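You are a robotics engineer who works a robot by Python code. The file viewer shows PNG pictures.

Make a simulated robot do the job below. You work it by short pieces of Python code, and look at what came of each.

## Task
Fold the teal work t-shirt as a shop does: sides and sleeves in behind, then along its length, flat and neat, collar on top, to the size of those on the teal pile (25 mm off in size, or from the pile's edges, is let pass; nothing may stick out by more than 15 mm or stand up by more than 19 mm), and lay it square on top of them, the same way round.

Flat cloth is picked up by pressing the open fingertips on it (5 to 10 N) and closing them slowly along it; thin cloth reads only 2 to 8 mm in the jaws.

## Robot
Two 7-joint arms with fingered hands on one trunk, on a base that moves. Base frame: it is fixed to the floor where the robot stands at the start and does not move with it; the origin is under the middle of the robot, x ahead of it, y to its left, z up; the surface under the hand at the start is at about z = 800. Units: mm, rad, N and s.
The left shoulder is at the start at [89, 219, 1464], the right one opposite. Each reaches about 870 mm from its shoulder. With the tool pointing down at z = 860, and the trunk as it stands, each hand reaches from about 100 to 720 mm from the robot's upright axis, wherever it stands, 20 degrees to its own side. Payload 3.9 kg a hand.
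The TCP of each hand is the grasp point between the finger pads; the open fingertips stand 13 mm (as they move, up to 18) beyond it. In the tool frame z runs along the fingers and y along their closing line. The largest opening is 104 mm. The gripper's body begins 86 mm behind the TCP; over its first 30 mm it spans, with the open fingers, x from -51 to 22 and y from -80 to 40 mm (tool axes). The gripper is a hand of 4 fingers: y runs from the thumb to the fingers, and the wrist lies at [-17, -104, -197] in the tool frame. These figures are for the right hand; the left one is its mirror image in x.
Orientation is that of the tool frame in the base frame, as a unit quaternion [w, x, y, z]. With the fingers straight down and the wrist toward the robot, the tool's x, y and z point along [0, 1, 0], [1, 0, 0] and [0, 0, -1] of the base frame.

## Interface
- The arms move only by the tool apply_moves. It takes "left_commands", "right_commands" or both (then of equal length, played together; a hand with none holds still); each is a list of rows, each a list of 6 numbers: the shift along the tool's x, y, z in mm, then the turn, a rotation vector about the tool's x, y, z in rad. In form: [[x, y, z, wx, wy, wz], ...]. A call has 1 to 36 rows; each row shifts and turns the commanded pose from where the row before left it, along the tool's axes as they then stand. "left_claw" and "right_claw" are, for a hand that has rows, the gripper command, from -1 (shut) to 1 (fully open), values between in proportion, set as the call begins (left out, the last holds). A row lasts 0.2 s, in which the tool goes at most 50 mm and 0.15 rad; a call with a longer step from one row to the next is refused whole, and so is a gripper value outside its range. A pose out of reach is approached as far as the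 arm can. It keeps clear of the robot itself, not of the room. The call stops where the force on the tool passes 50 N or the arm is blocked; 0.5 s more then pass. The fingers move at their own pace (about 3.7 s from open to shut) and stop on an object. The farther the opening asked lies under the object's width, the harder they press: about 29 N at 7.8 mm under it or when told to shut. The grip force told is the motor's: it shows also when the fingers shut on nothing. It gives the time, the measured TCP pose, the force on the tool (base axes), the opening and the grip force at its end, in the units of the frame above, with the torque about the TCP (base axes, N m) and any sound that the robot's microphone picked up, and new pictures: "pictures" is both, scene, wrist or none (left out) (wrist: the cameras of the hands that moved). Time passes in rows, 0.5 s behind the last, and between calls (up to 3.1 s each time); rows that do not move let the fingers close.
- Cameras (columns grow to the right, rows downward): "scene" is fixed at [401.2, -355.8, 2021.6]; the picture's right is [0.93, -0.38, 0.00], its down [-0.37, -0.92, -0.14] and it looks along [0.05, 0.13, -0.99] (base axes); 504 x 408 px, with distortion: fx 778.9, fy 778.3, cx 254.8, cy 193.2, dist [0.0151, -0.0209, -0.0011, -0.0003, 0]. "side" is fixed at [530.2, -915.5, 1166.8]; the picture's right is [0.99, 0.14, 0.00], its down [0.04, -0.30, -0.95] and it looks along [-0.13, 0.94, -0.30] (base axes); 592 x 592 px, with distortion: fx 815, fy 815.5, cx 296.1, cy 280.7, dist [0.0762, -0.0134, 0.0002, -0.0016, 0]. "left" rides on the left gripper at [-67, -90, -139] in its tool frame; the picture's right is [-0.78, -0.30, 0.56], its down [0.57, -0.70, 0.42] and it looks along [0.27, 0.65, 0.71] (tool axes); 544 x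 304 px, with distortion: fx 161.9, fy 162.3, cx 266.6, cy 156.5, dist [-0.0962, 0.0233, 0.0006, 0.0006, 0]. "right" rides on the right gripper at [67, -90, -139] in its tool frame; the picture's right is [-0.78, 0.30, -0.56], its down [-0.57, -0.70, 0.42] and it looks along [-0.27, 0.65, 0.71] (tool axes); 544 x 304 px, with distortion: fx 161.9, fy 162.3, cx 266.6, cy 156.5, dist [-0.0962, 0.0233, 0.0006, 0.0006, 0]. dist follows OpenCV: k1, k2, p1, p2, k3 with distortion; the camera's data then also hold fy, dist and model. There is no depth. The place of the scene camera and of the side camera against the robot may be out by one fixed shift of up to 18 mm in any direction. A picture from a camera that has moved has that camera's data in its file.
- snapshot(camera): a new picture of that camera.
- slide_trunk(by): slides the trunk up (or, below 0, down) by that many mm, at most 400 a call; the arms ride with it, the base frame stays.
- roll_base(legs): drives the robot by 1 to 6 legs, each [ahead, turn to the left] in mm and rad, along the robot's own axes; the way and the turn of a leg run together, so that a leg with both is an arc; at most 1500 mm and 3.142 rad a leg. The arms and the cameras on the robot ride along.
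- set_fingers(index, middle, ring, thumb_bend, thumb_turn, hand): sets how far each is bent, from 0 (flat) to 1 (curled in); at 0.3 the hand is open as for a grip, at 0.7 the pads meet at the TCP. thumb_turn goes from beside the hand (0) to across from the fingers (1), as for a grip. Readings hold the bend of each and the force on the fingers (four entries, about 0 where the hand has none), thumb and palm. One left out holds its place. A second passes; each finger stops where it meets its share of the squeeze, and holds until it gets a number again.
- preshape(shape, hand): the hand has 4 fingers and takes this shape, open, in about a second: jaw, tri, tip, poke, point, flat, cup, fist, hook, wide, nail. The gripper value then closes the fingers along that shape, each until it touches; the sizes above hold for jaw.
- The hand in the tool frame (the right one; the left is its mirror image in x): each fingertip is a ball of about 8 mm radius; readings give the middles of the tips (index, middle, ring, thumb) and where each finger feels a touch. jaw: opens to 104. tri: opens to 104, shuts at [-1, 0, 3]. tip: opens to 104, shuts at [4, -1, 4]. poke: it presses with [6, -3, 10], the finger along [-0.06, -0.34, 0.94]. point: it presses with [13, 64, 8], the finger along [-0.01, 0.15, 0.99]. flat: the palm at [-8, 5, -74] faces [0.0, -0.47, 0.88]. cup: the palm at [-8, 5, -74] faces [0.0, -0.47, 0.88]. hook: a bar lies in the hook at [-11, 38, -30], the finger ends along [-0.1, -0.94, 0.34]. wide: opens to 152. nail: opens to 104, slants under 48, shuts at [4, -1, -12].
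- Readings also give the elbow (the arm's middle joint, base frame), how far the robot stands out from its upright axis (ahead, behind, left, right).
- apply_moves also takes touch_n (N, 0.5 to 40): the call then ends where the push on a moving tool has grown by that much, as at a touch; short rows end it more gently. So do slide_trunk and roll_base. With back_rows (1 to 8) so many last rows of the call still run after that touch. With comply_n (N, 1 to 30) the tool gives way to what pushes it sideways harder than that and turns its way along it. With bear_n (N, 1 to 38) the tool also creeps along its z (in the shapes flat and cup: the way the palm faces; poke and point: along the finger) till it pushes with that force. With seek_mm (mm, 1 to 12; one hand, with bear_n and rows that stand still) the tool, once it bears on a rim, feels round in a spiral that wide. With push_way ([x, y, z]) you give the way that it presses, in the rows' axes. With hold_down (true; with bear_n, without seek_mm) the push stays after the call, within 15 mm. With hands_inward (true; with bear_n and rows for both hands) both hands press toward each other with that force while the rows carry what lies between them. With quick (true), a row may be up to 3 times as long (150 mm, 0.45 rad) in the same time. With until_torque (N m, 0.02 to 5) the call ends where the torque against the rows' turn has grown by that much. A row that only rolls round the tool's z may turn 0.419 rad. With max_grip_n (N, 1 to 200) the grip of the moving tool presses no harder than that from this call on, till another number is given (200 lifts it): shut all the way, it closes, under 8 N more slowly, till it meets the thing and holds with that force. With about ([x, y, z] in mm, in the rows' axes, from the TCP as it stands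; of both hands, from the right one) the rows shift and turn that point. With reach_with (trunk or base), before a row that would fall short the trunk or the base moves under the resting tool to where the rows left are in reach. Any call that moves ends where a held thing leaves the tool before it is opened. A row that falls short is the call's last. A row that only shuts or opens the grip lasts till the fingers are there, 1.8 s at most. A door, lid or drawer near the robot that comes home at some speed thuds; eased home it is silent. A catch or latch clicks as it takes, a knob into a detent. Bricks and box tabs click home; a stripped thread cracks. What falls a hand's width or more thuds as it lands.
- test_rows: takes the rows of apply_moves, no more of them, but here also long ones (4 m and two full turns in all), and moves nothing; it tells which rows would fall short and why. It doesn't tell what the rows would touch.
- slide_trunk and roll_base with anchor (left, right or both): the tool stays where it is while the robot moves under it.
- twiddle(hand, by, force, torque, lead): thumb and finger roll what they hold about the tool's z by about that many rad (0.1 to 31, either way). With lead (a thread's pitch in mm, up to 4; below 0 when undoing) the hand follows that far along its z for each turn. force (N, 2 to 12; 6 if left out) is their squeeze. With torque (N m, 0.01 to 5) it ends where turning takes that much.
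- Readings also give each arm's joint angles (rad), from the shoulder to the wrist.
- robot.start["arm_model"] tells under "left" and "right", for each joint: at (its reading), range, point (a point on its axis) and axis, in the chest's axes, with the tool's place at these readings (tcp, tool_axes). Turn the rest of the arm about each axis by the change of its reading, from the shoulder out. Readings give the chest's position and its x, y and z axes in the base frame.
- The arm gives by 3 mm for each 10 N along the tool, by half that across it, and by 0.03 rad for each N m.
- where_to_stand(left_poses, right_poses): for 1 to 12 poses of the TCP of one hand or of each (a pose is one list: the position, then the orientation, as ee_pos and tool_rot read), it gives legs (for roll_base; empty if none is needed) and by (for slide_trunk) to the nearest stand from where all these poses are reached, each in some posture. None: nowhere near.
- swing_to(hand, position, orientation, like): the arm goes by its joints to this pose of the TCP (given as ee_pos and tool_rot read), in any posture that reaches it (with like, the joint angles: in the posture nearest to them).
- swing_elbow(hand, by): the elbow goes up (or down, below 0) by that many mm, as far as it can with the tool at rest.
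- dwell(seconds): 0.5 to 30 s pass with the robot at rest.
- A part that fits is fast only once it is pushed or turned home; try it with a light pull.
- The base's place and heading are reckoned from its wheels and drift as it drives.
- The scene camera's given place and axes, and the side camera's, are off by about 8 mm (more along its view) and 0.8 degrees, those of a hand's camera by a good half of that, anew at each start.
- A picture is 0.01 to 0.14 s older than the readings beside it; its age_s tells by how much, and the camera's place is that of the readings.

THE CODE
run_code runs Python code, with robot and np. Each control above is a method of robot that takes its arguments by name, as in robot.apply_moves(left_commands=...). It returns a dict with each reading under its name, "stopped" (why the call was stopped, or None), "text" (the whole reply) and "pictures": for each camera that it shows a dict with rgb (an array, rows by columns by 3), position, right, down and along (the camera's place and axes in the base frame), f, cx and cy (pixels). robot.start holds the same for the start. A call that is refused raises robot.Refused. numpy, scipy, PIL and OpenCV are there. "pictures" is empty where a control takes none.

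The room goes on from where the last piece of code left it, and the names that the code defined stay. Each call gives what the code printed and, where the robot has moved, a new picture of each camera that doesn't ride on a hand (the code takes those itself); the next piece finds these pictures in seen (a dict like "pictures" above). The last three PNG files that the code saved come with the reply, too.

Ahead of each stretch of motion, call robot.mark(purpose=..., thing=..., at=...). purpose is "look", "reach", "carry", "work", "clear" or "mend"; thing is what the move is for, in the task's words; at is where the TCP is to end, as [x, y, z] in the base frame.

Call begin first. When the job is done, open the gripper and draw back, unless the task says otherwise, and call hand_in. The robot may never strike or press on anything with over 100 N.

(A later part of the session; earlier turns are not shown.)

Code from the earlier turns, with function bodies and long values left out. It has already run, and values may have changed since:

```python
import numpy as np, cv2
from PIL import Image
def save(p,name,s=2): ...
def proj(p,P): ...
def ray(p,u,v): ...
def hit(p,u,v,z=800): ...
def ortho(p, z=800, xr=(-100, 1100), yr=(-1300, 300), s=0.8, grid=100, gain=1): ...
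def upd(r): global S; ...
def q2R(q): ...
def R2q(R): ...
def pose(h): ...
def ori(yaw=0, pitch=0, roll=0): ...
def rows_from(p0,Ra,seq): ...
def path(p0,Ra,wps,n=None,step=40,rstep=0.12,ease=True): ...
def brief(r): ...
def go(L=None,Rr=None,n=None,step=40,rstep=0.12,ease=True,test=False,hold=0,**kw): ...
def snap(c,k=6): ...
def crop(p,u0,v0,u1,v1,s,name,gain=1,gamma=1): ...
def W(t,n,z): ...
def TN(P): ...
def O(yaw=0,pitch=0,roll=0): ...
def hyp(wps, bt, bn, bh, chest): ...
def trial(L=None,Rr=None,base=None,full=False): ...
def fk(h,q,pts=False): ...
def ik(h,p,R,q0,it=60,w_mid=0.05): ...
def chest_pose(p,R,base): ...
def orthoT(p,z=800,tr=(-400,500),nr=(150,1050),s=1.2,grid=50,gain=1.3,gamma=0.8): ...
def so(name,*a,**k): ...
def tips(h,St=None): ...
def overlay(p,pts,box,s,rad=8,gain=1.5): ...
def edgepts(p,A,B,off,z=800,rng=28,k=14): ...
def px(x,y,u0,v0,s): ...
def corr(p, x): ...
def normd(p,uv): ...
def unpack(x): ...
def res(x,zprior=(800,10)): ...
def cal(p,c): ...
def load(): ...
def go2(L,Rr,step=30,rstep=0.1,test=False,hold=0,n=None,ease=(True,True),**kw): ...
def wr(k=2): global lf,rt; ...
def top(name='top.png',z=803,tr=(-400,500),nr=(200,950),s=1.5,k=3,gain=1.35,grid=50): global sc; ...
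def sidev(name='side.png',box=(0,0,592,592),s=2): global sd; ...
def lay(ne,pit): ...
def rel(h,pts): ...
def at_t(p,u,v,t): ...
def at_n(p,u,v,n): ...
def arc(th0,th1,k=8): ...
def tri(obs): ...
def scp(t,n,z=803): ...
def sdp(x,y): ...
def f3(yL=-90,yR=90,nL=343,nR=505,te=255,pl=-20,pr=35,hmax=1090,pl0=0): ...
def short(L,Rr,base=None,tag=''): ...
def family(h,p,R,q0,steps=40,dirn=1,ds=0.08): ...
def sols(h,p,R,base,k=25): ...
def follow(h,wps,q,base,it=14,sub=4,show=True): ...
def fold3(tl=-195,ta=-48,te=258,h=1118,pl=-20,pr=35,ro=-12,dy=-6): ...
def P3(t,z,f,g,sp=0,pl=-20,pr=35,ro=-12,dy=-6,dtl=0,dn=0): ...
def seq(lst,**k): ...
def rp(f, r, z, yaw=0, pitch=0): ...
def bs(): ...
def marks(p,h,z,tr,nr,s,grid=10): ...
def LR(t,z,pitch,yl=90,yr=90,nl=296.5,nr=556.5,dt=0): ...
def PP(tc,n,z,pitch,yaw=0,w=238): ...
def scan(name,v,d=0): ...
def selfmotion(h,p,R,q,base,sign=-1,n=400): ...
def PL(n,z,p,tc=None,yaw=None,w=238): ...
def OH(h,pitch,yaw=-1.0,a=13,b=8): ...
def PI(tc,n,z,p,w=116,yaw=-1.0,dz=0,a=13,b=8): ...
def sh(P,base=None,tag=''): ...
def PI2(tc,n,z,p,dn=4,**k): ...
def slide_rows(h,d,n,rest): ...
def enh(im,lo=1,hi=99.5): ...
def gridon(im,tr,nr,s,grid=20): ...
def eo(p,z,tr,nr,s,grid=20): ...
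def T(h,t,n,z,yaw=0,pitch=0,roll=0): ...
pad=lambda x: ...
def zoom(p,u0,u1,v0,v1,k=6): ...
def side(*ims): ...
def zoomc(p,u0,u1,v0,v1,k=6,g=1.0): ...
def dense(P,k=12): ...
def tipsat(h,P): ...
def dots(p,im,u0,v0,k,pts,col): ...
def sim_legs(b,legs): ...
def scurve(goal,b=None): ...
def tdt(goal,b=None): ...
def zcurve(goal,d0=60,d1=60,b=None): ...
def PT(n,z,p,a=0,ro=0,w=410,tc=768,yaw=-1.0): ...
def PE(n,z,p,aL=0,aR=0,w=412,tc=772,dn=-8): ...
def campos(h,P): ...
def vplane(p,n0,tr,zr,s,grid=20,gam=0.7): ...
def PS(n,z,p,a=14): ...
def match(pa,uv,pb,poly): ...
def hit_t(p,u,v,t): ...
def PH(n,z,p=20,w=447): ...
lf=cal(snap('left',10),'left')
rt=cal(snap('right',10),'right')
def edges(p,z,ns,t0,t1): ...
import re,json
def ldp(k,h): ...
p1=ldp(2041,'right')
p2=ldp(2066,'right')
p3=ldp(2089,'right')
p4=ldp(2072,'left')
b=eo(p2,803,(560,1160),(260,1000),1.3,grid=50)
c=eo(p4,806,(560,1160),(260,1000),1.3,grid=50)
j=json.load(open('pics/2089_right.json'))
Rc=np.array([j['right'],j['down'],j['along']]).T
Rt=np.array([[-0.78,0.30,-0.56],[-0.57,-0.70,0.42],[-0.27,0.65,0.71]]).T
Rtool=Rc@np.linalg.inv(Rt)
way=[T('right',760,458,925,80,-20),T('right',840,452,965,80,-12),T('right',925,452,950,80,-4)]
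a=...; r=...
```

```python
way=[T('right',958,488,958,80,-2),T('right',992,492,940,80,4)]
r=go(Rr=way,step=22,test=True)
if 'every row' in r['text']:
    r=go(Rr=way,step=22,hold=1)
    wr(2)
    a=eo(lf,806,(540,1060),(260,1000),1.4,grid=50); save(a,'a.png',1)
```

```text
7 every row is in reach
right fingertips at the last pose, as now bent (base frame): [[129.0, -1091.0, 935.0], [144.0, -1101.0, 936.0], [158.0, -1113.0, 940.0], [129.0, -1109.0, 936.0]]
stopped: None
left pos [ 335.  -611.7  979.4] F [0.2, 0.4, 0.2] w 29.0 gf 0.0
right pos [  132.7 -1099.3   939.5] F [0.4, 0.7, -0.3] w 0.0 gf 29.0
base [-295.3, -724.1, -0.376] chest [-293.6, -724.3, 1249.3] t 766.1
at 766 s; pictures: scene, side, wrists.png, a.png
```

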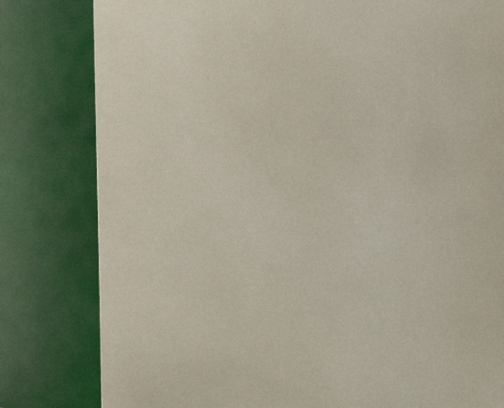

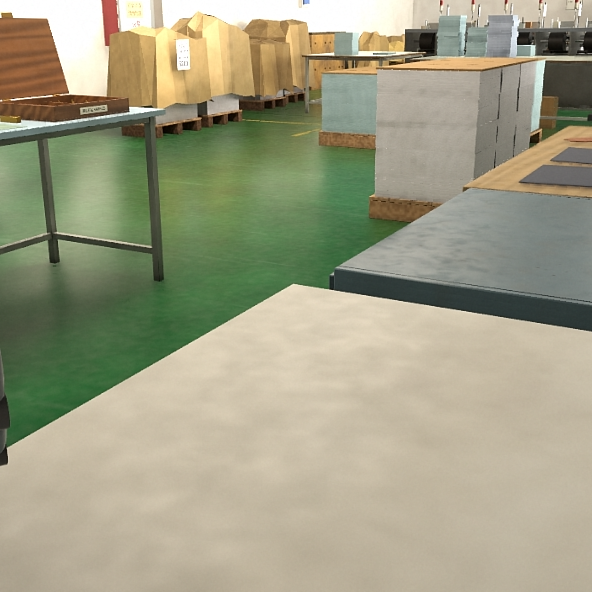

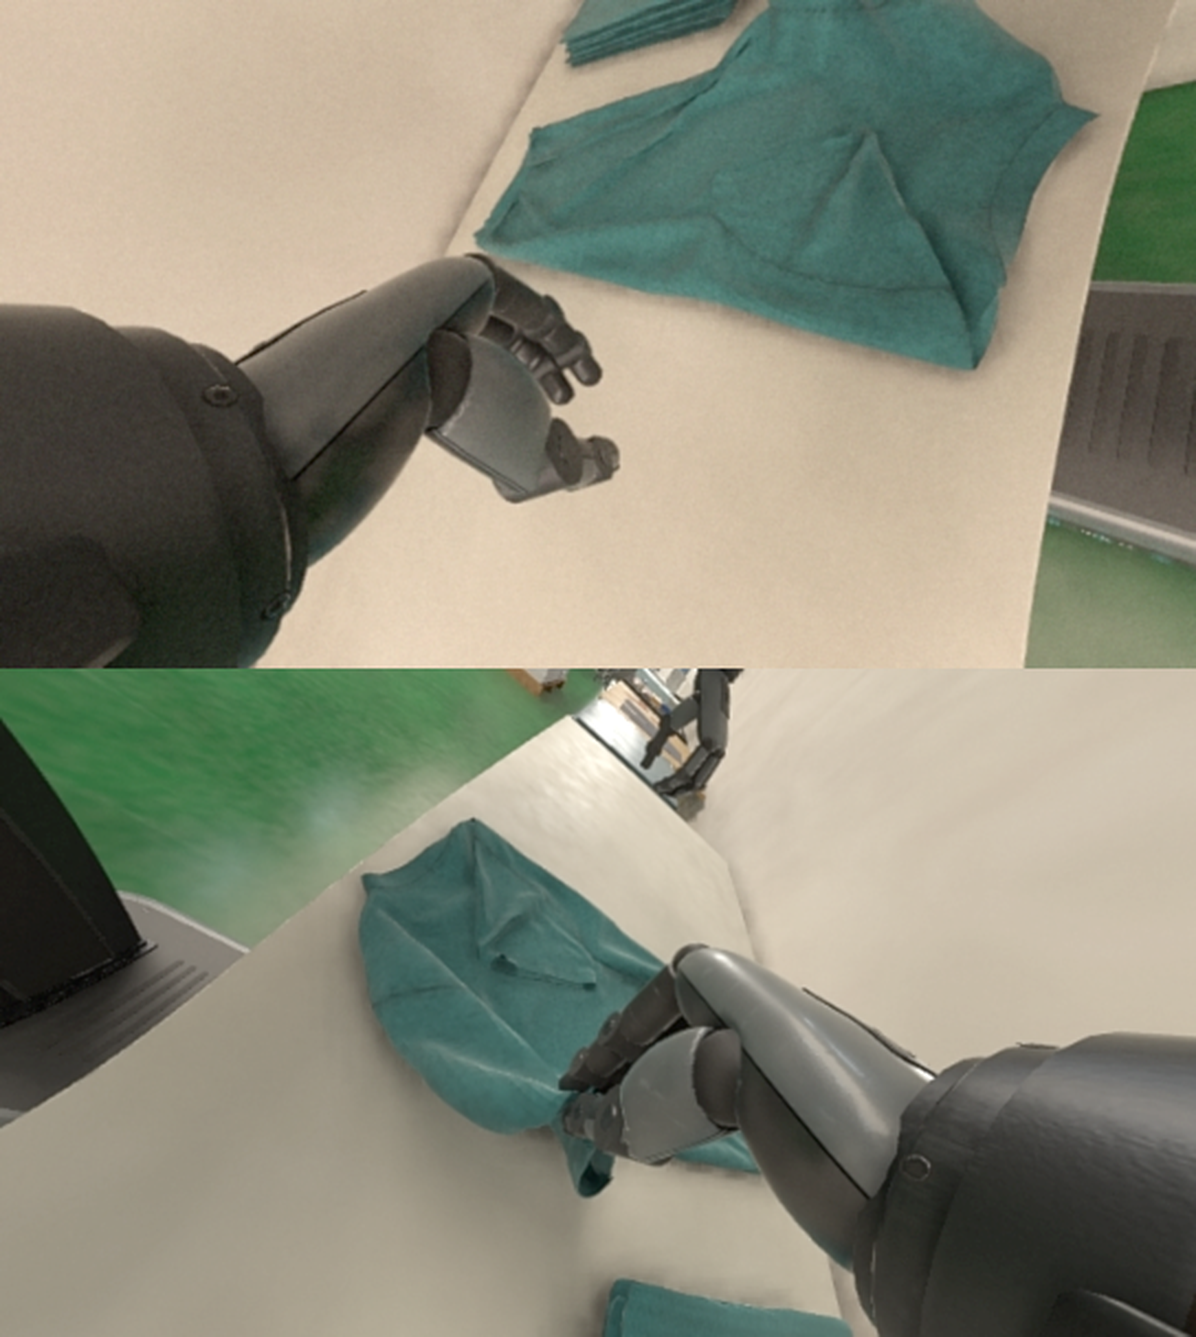

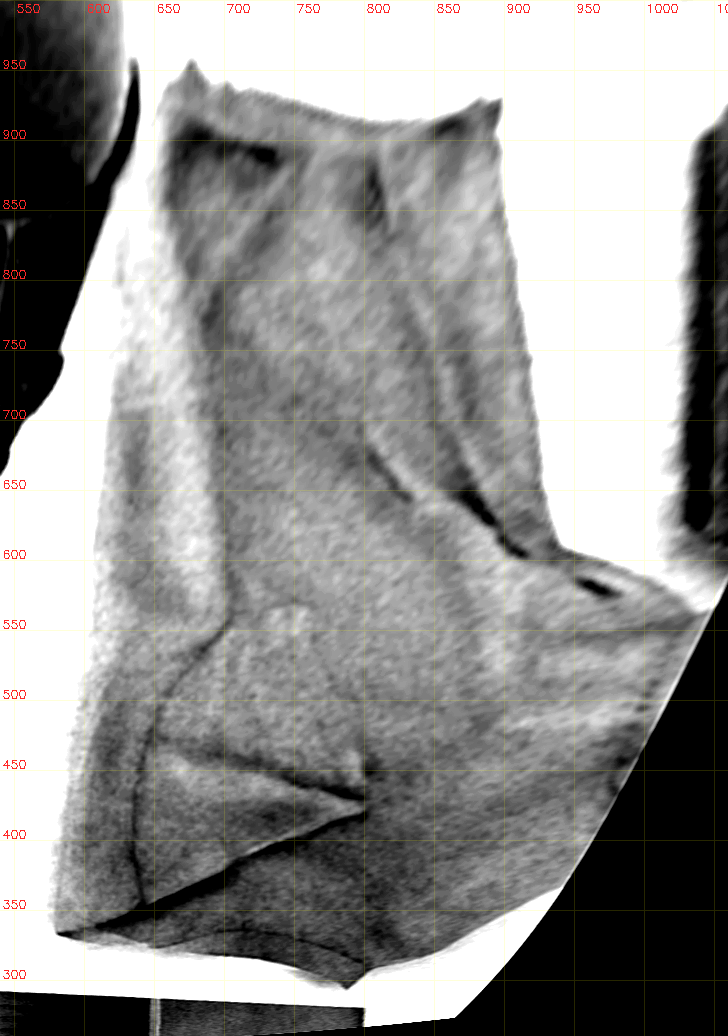

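```python
way=[T('right',932,480,962,80,-4),T('right',872,480,962,80,-12),T('right',812,487,923,80,-19),T('right',765,490,876,80,-24)]
r=go(Rr=way,step=26,test=True)
if 'every row' in r['text']:
    robot.mark(purpose='work',thing='right side and sleeve of the t-shirt',at=list(W(702,478,828)))
    r=go(Rr=way,step=26,hold=1)
    wr(2)
    a=eo(lf,806,(540,1060),(260,1000),1.4,grid=50); save(a,'a.png',1)
    b=eo(rt,806,(540,960),(260,760),2.0,grid=50); save(b,'b.png',1)
```

```text
13 every row is in reach
right fingertips at the last pose, as now bent (base frame): [[202.0, -880.0, 869.0], [217.0, -889.0, 871.0], [232.0, -899.0, 875.0], [203.0, -895.0, 877.0]]
stopped: None
left pos [ 334.9 -611.6  979.2] F [0.3, 0.5, 0.3] w 29.0 gf 0.1
right pos [ 206.8 -884.8  875.3] F [-0.5, 0.2, -0.6] w 0.0 gf 29.0
base [-295.3, -724.1, -0.376] chest [-293.7, -724.2, 1250.7] t 769.5
at 770 s; pictures: scene, side, wrists.png, a.png, b.png
```

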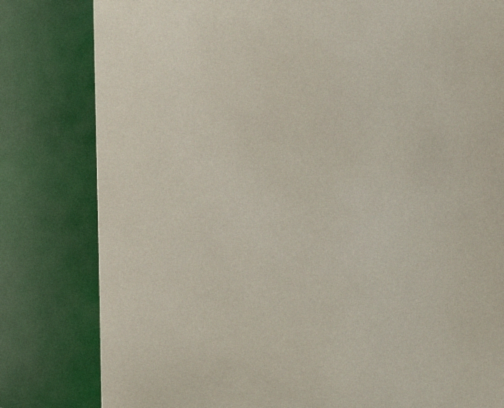

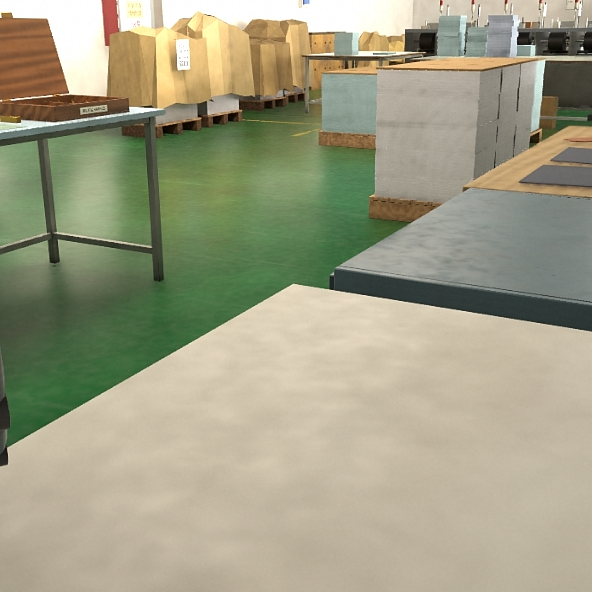

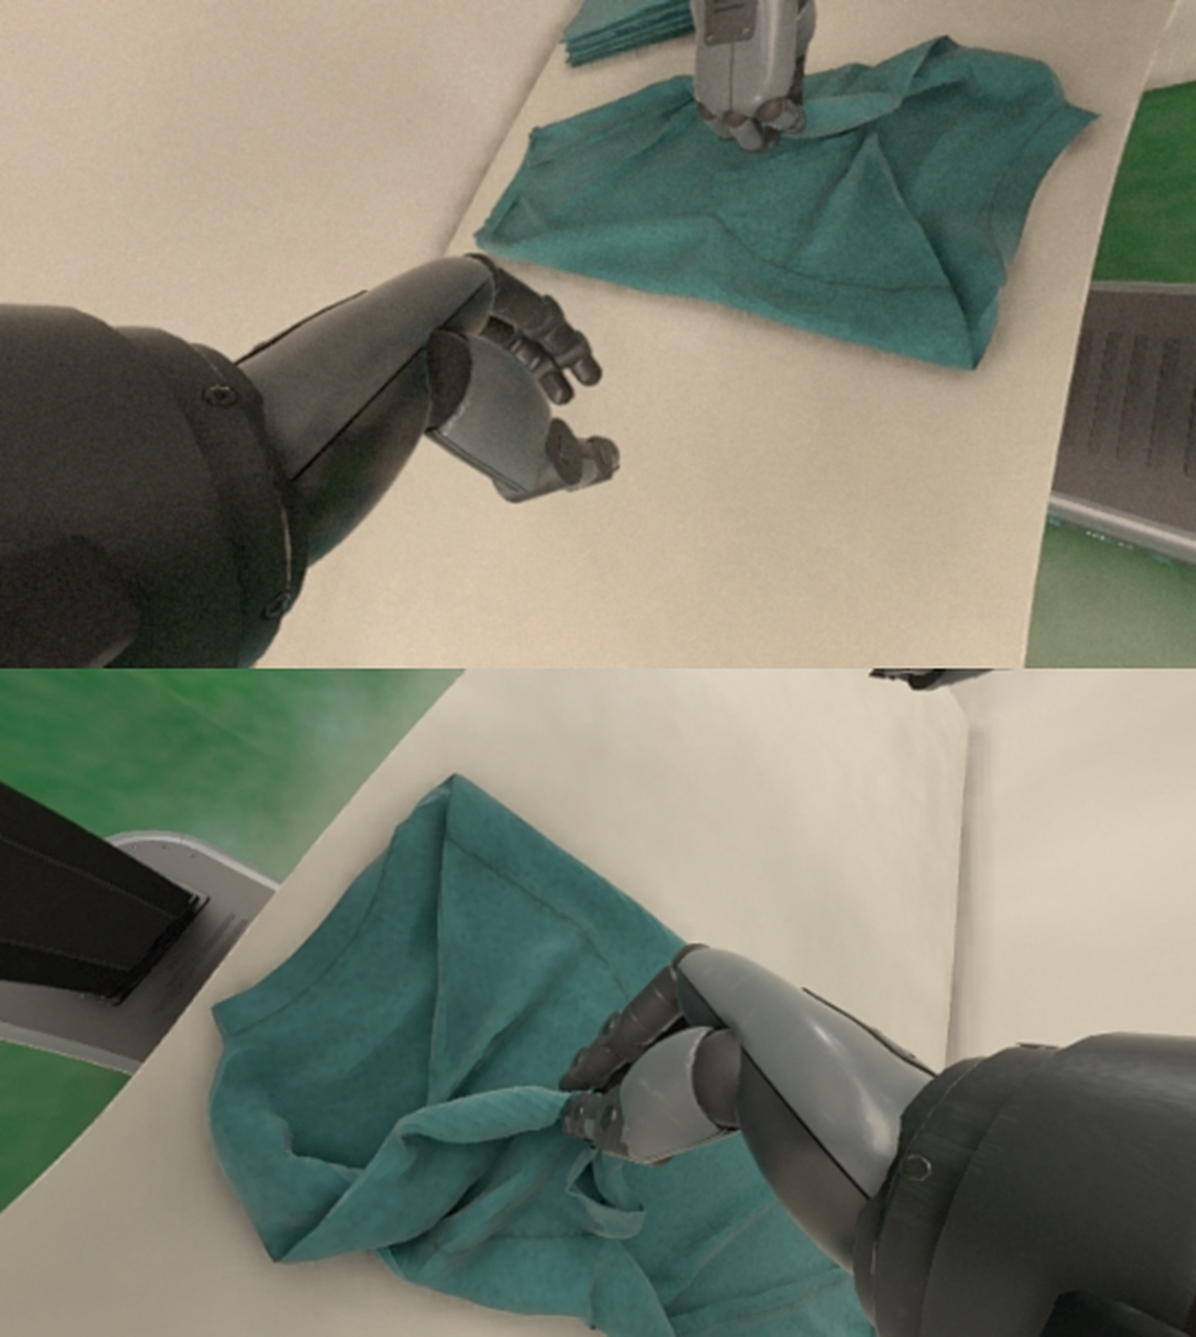

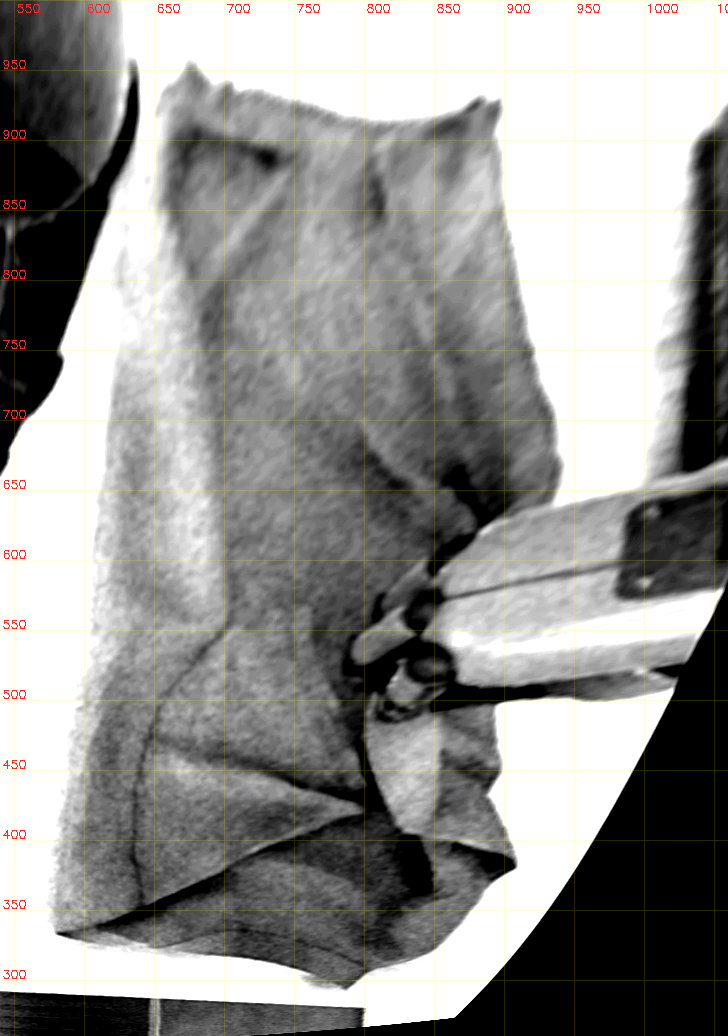

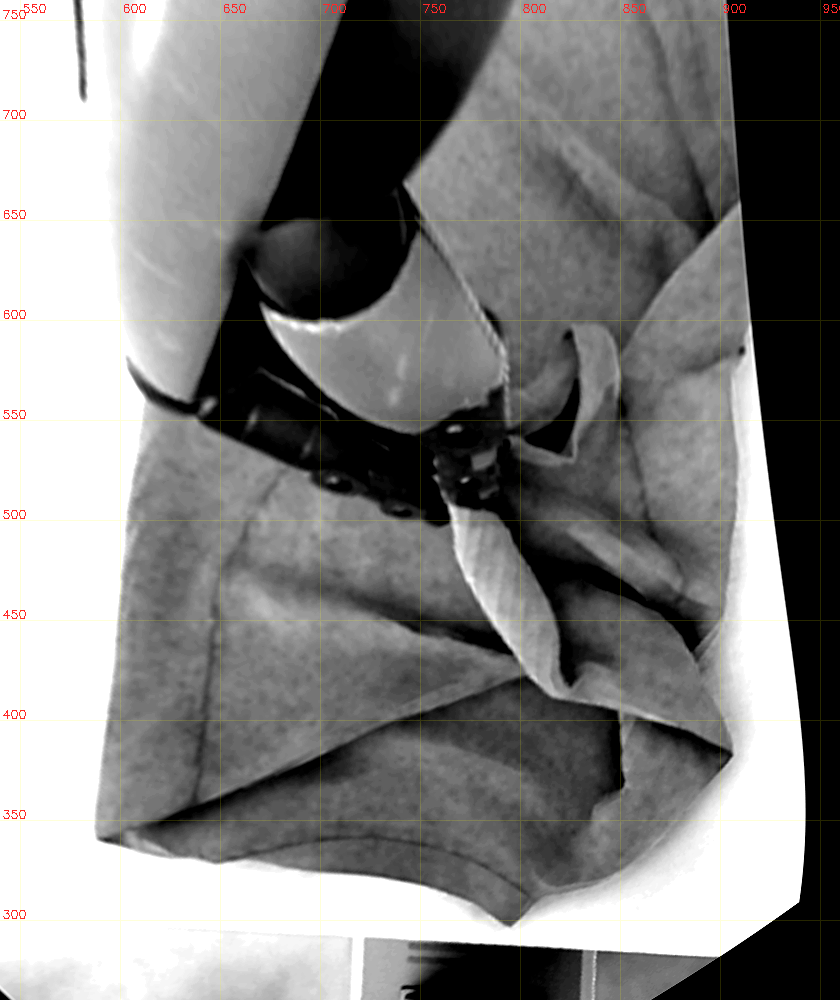

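```python
way=[T('right',820,468,945,80,-18),T('right',890,450,980,80,-10),T('right',975,440,950,80,0),T('right',1048,436,885,80,10)]
r=go(Rr=way,step=32,test=True)
if 'every row' in r['text']:
    robot.mark(purpose='mend',thing='right shoulder of the t-shirt',at=list(way[-1][0]))
    r=go(Rr=way,step=32,hold=1)
    wr(2)
    a=eo(lf,806,(540,1060),(260,1000),1.4,grid=50); save(a,'a.png',1)
    b=eo(rt,803,(640,1140),(260,760),2.0,grid=50); save(b,'b.png',1)
```

```text
14 every row is in reach
right fingertips at the last pose, as now bent (base frame): [[58.0, -1126.0, 882.0], [74.0, -1136.0, 883.0], [87.0, -1148.0, 887.0], [59.0, -1143.0, 882.0]]
stopped: None
left pos [ 335.  -611.7  979.4] F [0.4, 0.6, 0.3] w 29.0 gf 0.0
right pos [   61.8 -1134.1   886.7] F [0.7, 0.7, -0.1] w 0.0 gf 29.4
base [-295.3, -724.1, -0.376] chest [-293.6, -724.2, 1250.6] t 772.9
at 773 s; pictures: scene, side, wrists.png, a.png, b.png
```

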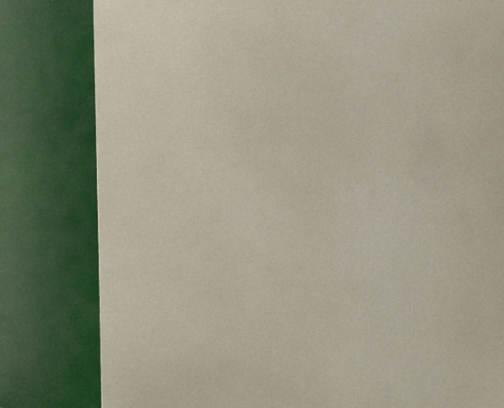

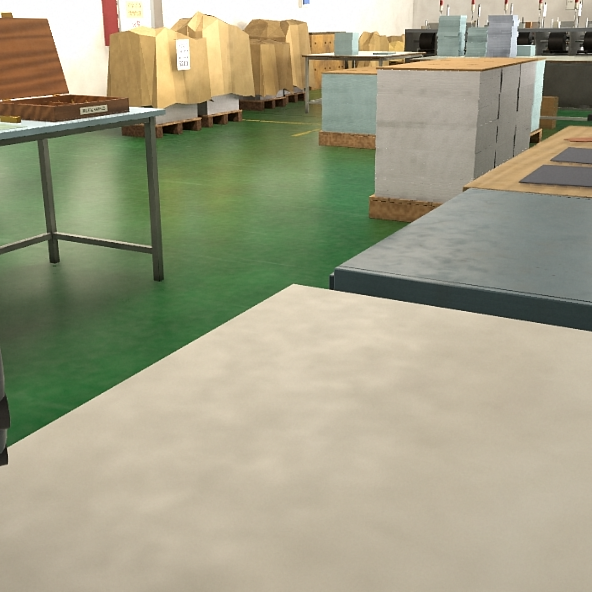

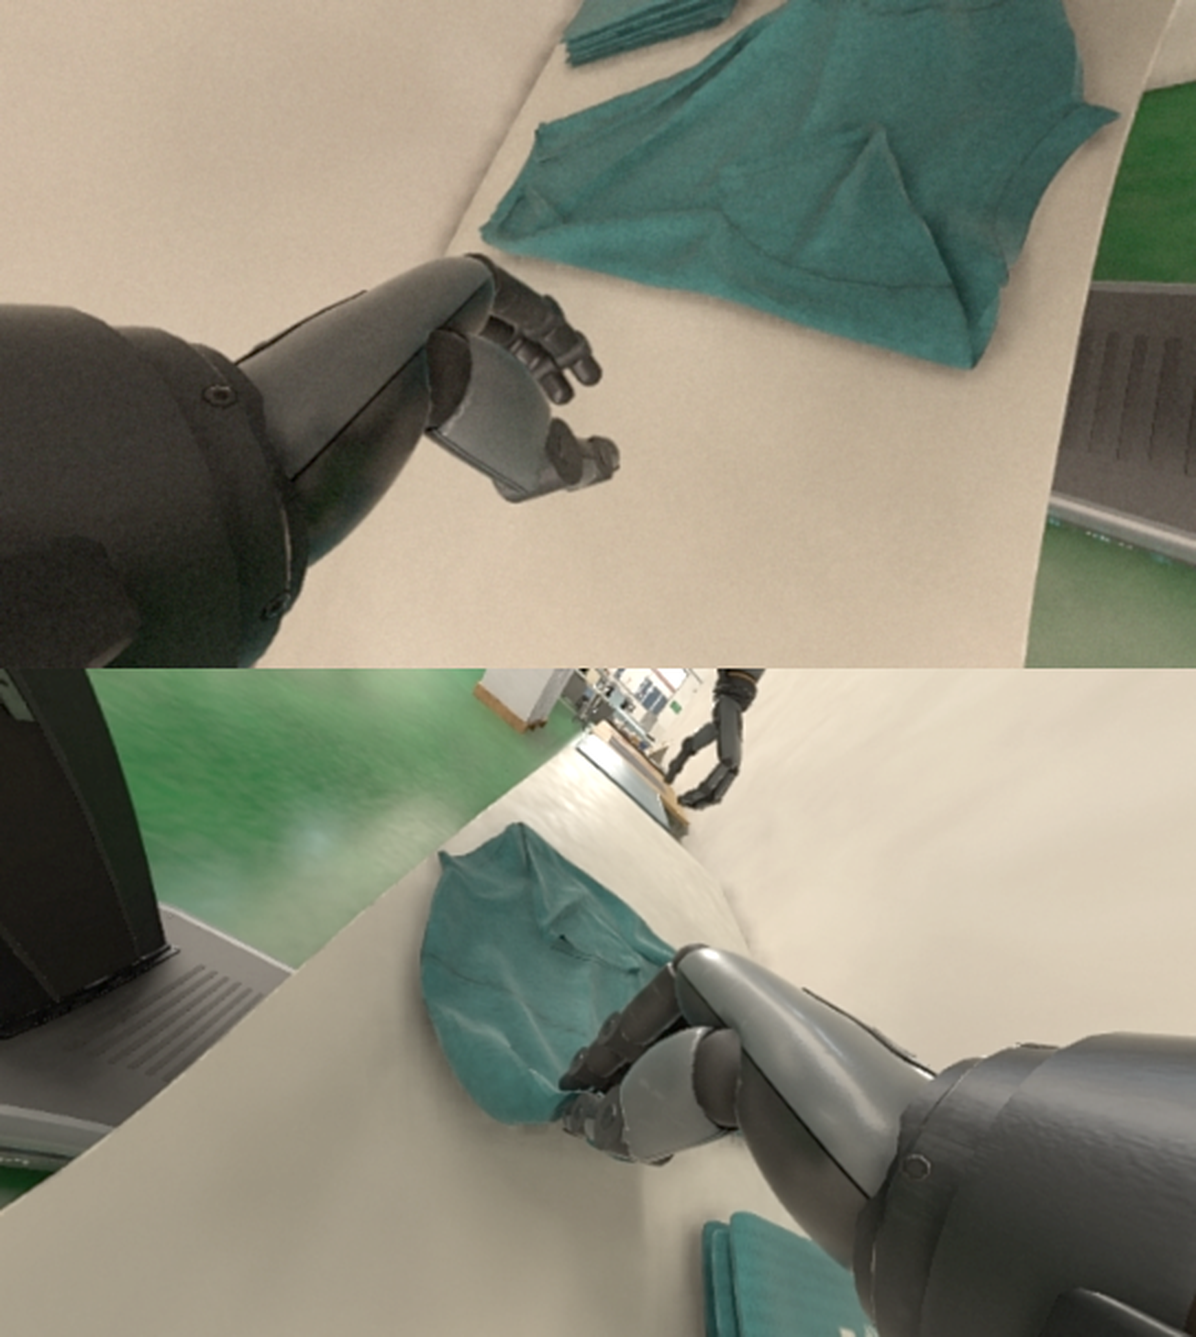

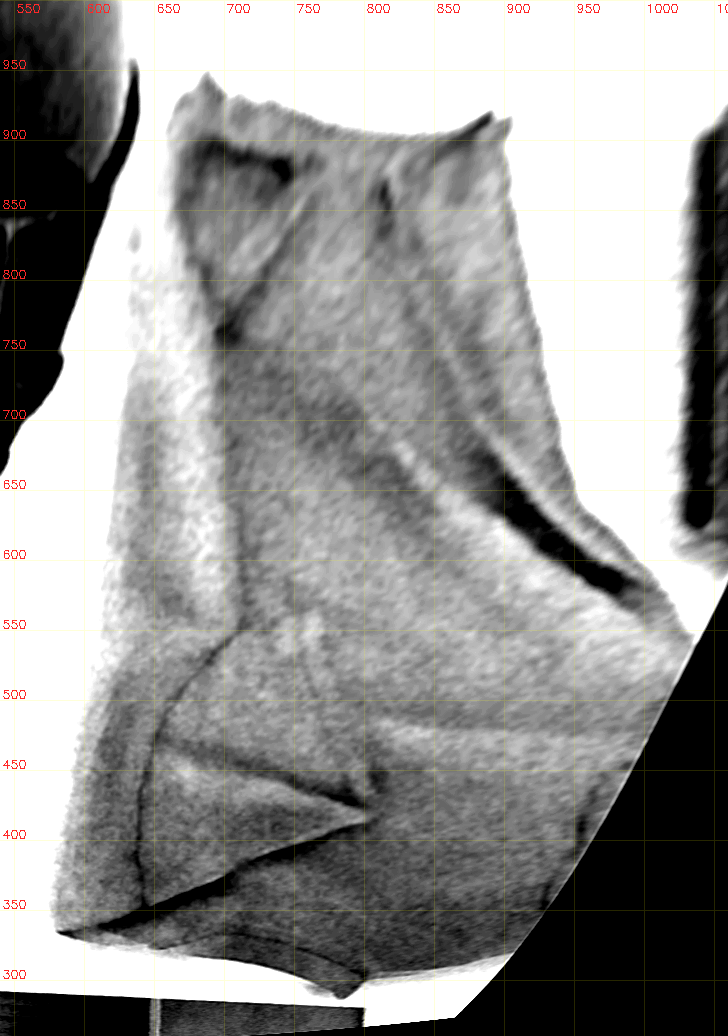

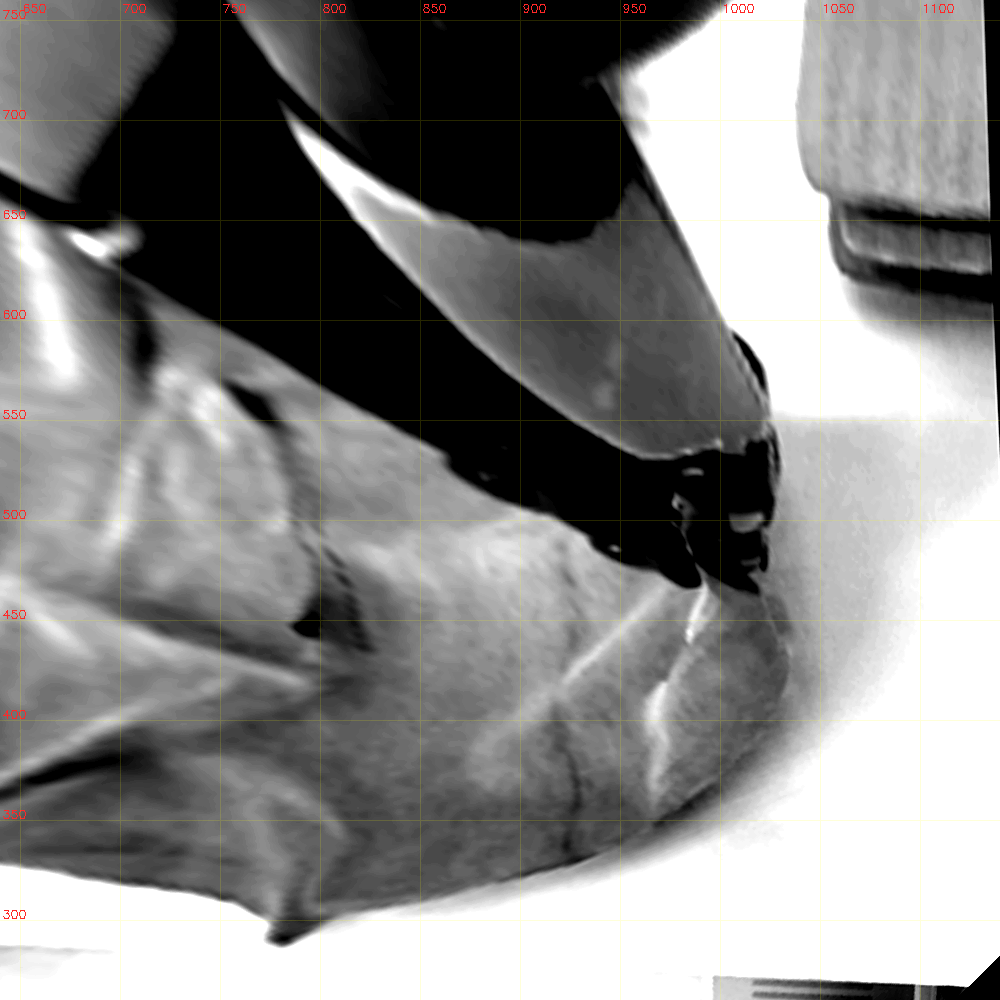

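```python
save(zoomc(rt,180,320,60,230,6),'a.png',1)
print(TN(rt['position']).round(0),[TN(x).round(0) for x in tips('right')])
for uv in [(235,206),(215,196),(195,160),(191,131),(255,203)]:
    print(uv,[TN(hit(rt,*uv,z)).round(0)[:2] for z in (803,830,860)])
```

```text
[1146.  349. 1015.] [array([1042.,  431.,  883.]), array([1045.,  449.,  883.]), array([1052.,  466.,  887.]), array([1057.,  437.,  882.])]
(235, 206) [array([1030.,  438.]), array([1045.,  427.]), array([1061.,  414.])]
(215, 196) [array([1026.,  404.]), array([1042.,  397.]), array([1059.,  390.])]
(195, 160) [array([983., 358.]), array([1004.,  357.]), array([1027.,  356.])]
(191, 131) [array([931., 330.]), array([958., 333.]), array([989., 336.])]
(255, 203) [array([1012.,  472.]), array([1029.,  457.]), array([1048.,  439.])]
at 773 s; pictures: a.png
```

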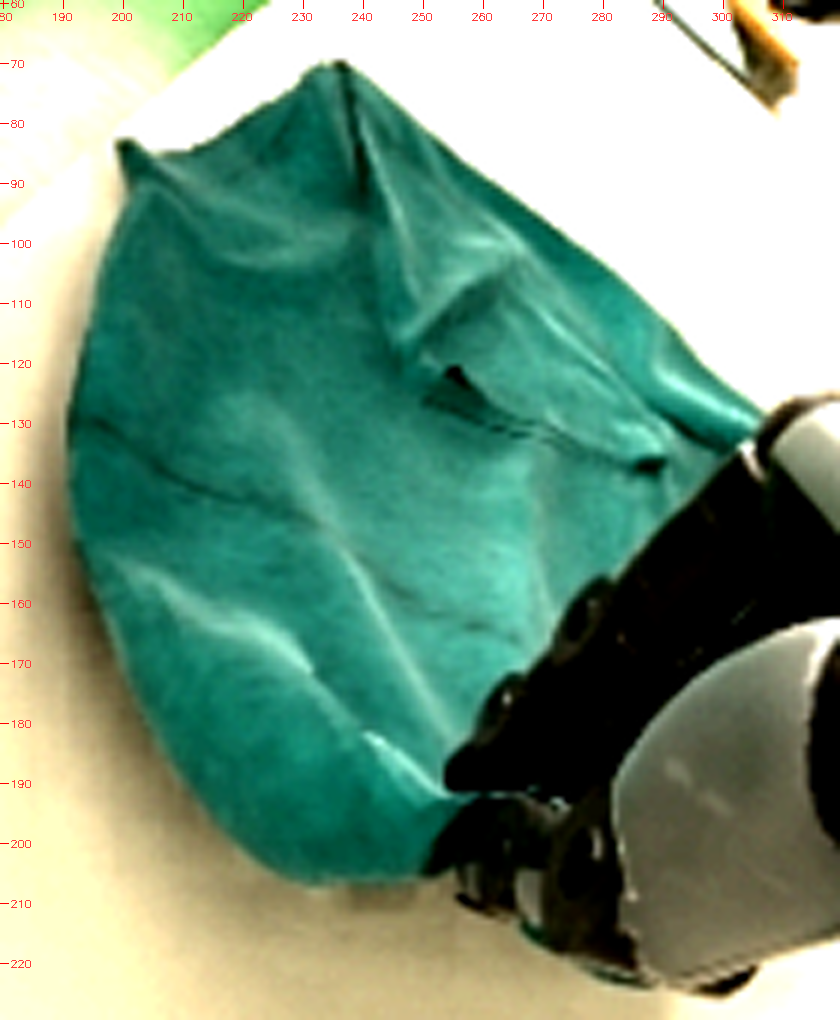

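```python
ax=np.array([0.122,0.993]);cc=np.array([0.993,-0.122]);C0=np.array([875,469])
def HP(x,h,ds,p): 
    q=C0+x*cc+ds*ax;return T('right',q[0],q[1],803+h,80,p)
way=[HP(120,135,-15,2),HP(60,170,-17,-5),HP(0,176,-17,-12),HP(-55,138,-15,-19),HP(-105,84,-6,-24),HP(-143,46,-2,-27)]
r=go(Rr=way,step=28,test=True)
if 'every row' in r['text']:
    robot.mark(purpose='work',thing='right side and sleeve of the t-shirt',at=list(W(706,490,828)))
    r=go(Rr=way,step=28,hold=1)
    wr(2)
    a=eo(lf,806,(540,1060),(260,1000),1.4,grid=50); save(a,'a.png',1)
    b=eo(rt,806,(540,960),(260,760),2.0,grid=50); save(b,'b.png',1)
```

```text
17 every row is in reach
right fingertips at the last pose, as now bent (base frame): [[206.0, -847.0, 841.0], [222.0, -856.0, 841.0], [237.0, -865.0, 847.0], [208.0, -861.0, 849.0]]
stopped: None
left pos [ 335.2 -611.5  979.4] F [0.3, 0.7, 0.2] w 29.0 gf 0.1
right pos [ 211.4 -852.   847.6] F [-0.8, 0.3, -0.8] w 0.0 gf 29.0
base [-295.3, -724.1, -0.376] chest [-293.4, -724.0, 1251.1] t 777.0
at 777 s; pictures: scene, side, wrists.png, a.png, b.png
```

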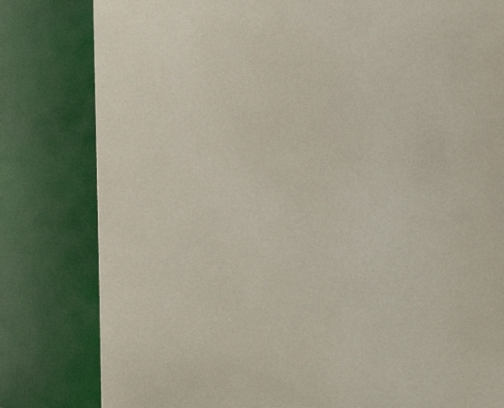

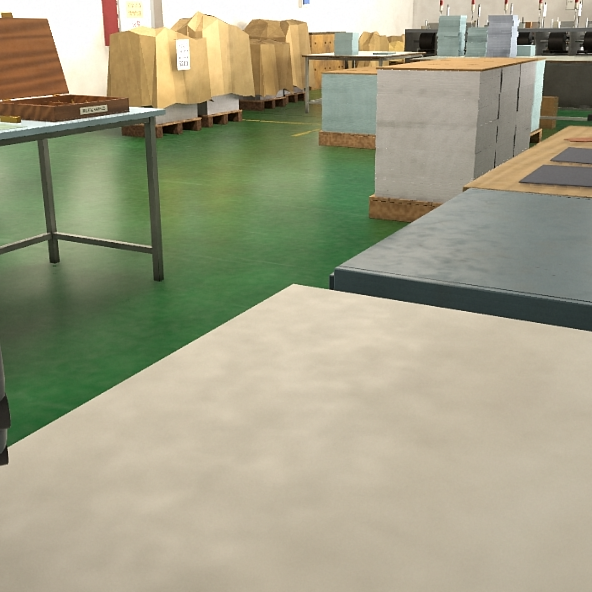

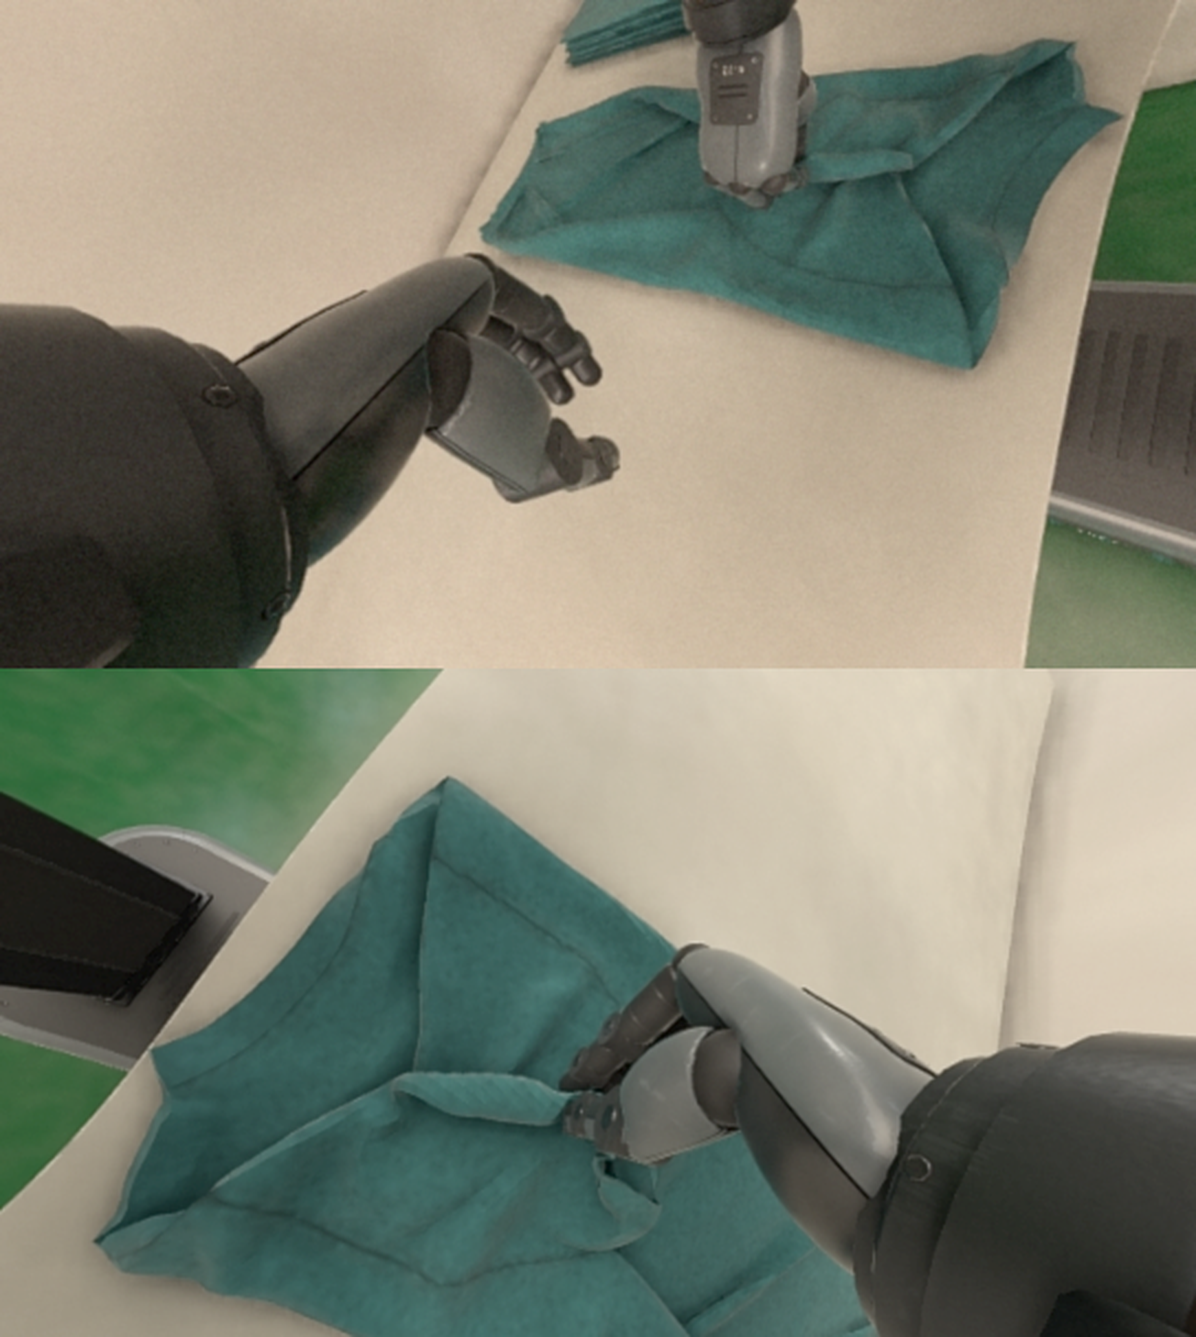

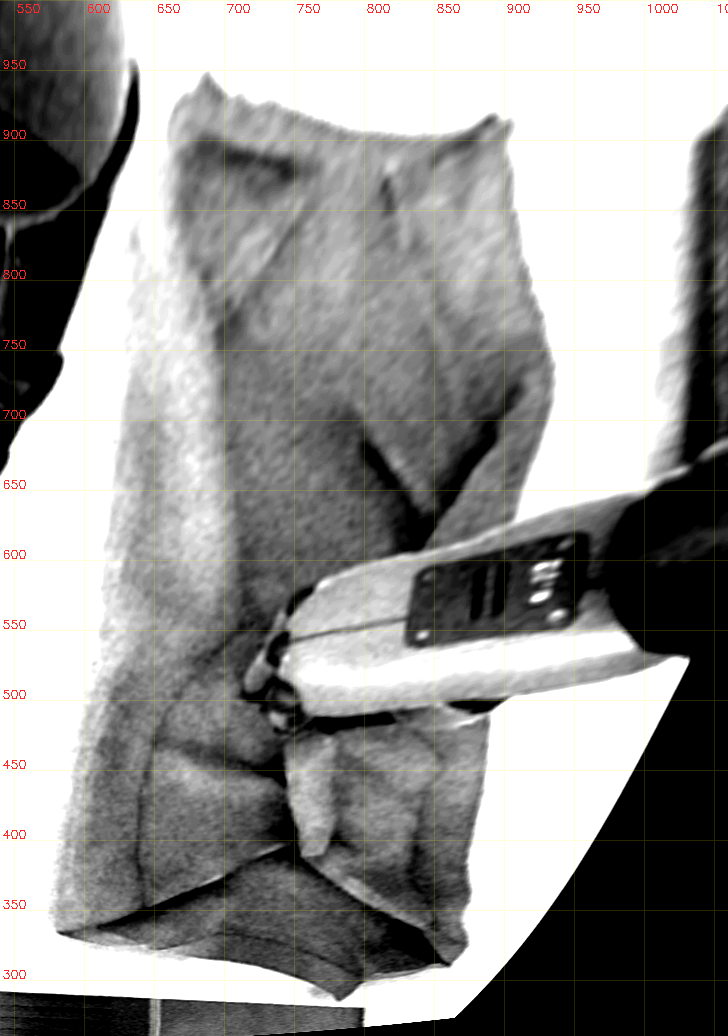

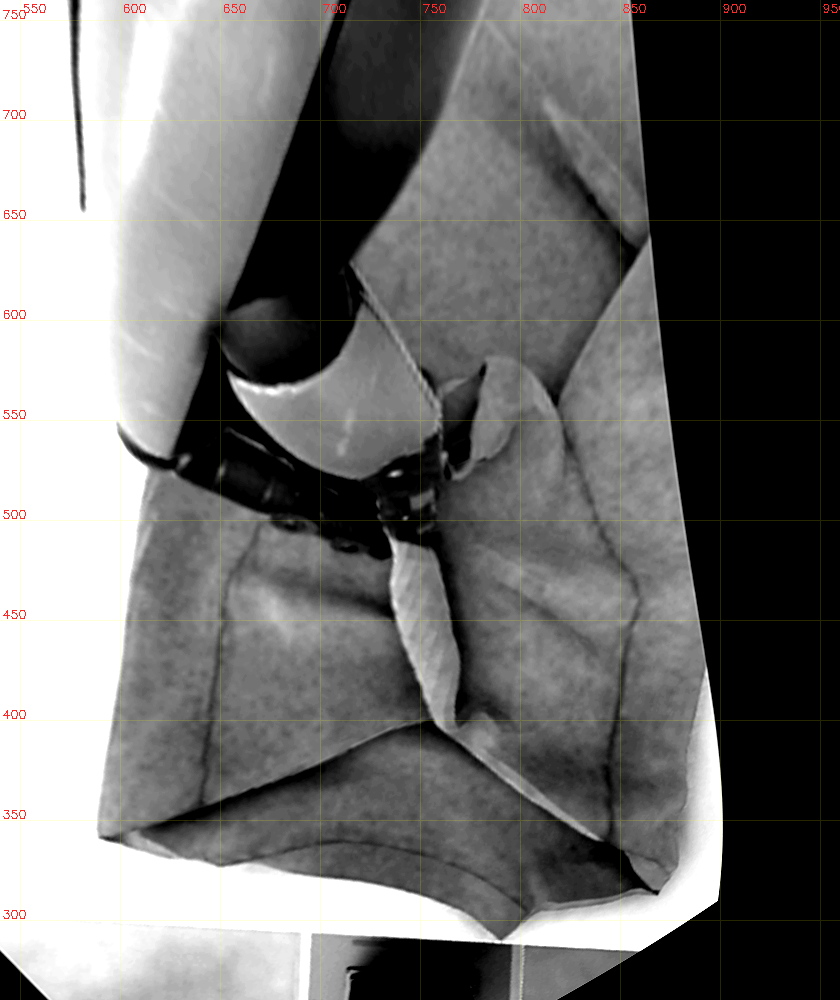

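```python
way=[T('right',708,486,836,80,-28)]
r=go(Rr=way,step=10,hold=1)
wr(2)
a=eo(lf,806,(540,1060),(260,1000),1.4,grid=50); save(a,'a.png',1)
b=eo(rt,806,(540,960),(260,760),2.0,grid=50); save(b,'b.png',1)
```

```text
stopped: None
left pos [ 335.2 -611.6  979.4] F [0.3, 0.5, 0.3] w 29.0 gf 0.1
right pos [ 221.7 -829.8  836.7] F [-0.8, 0.1, -0.6] w 0.0 gf 29.5
base [-295.3, -724.1, -0.376] chest [-293.5, -724.1, 1251.1] t 778.5
at 779 s; pictures: scene, side, wrists.png, a.png, b.png
```

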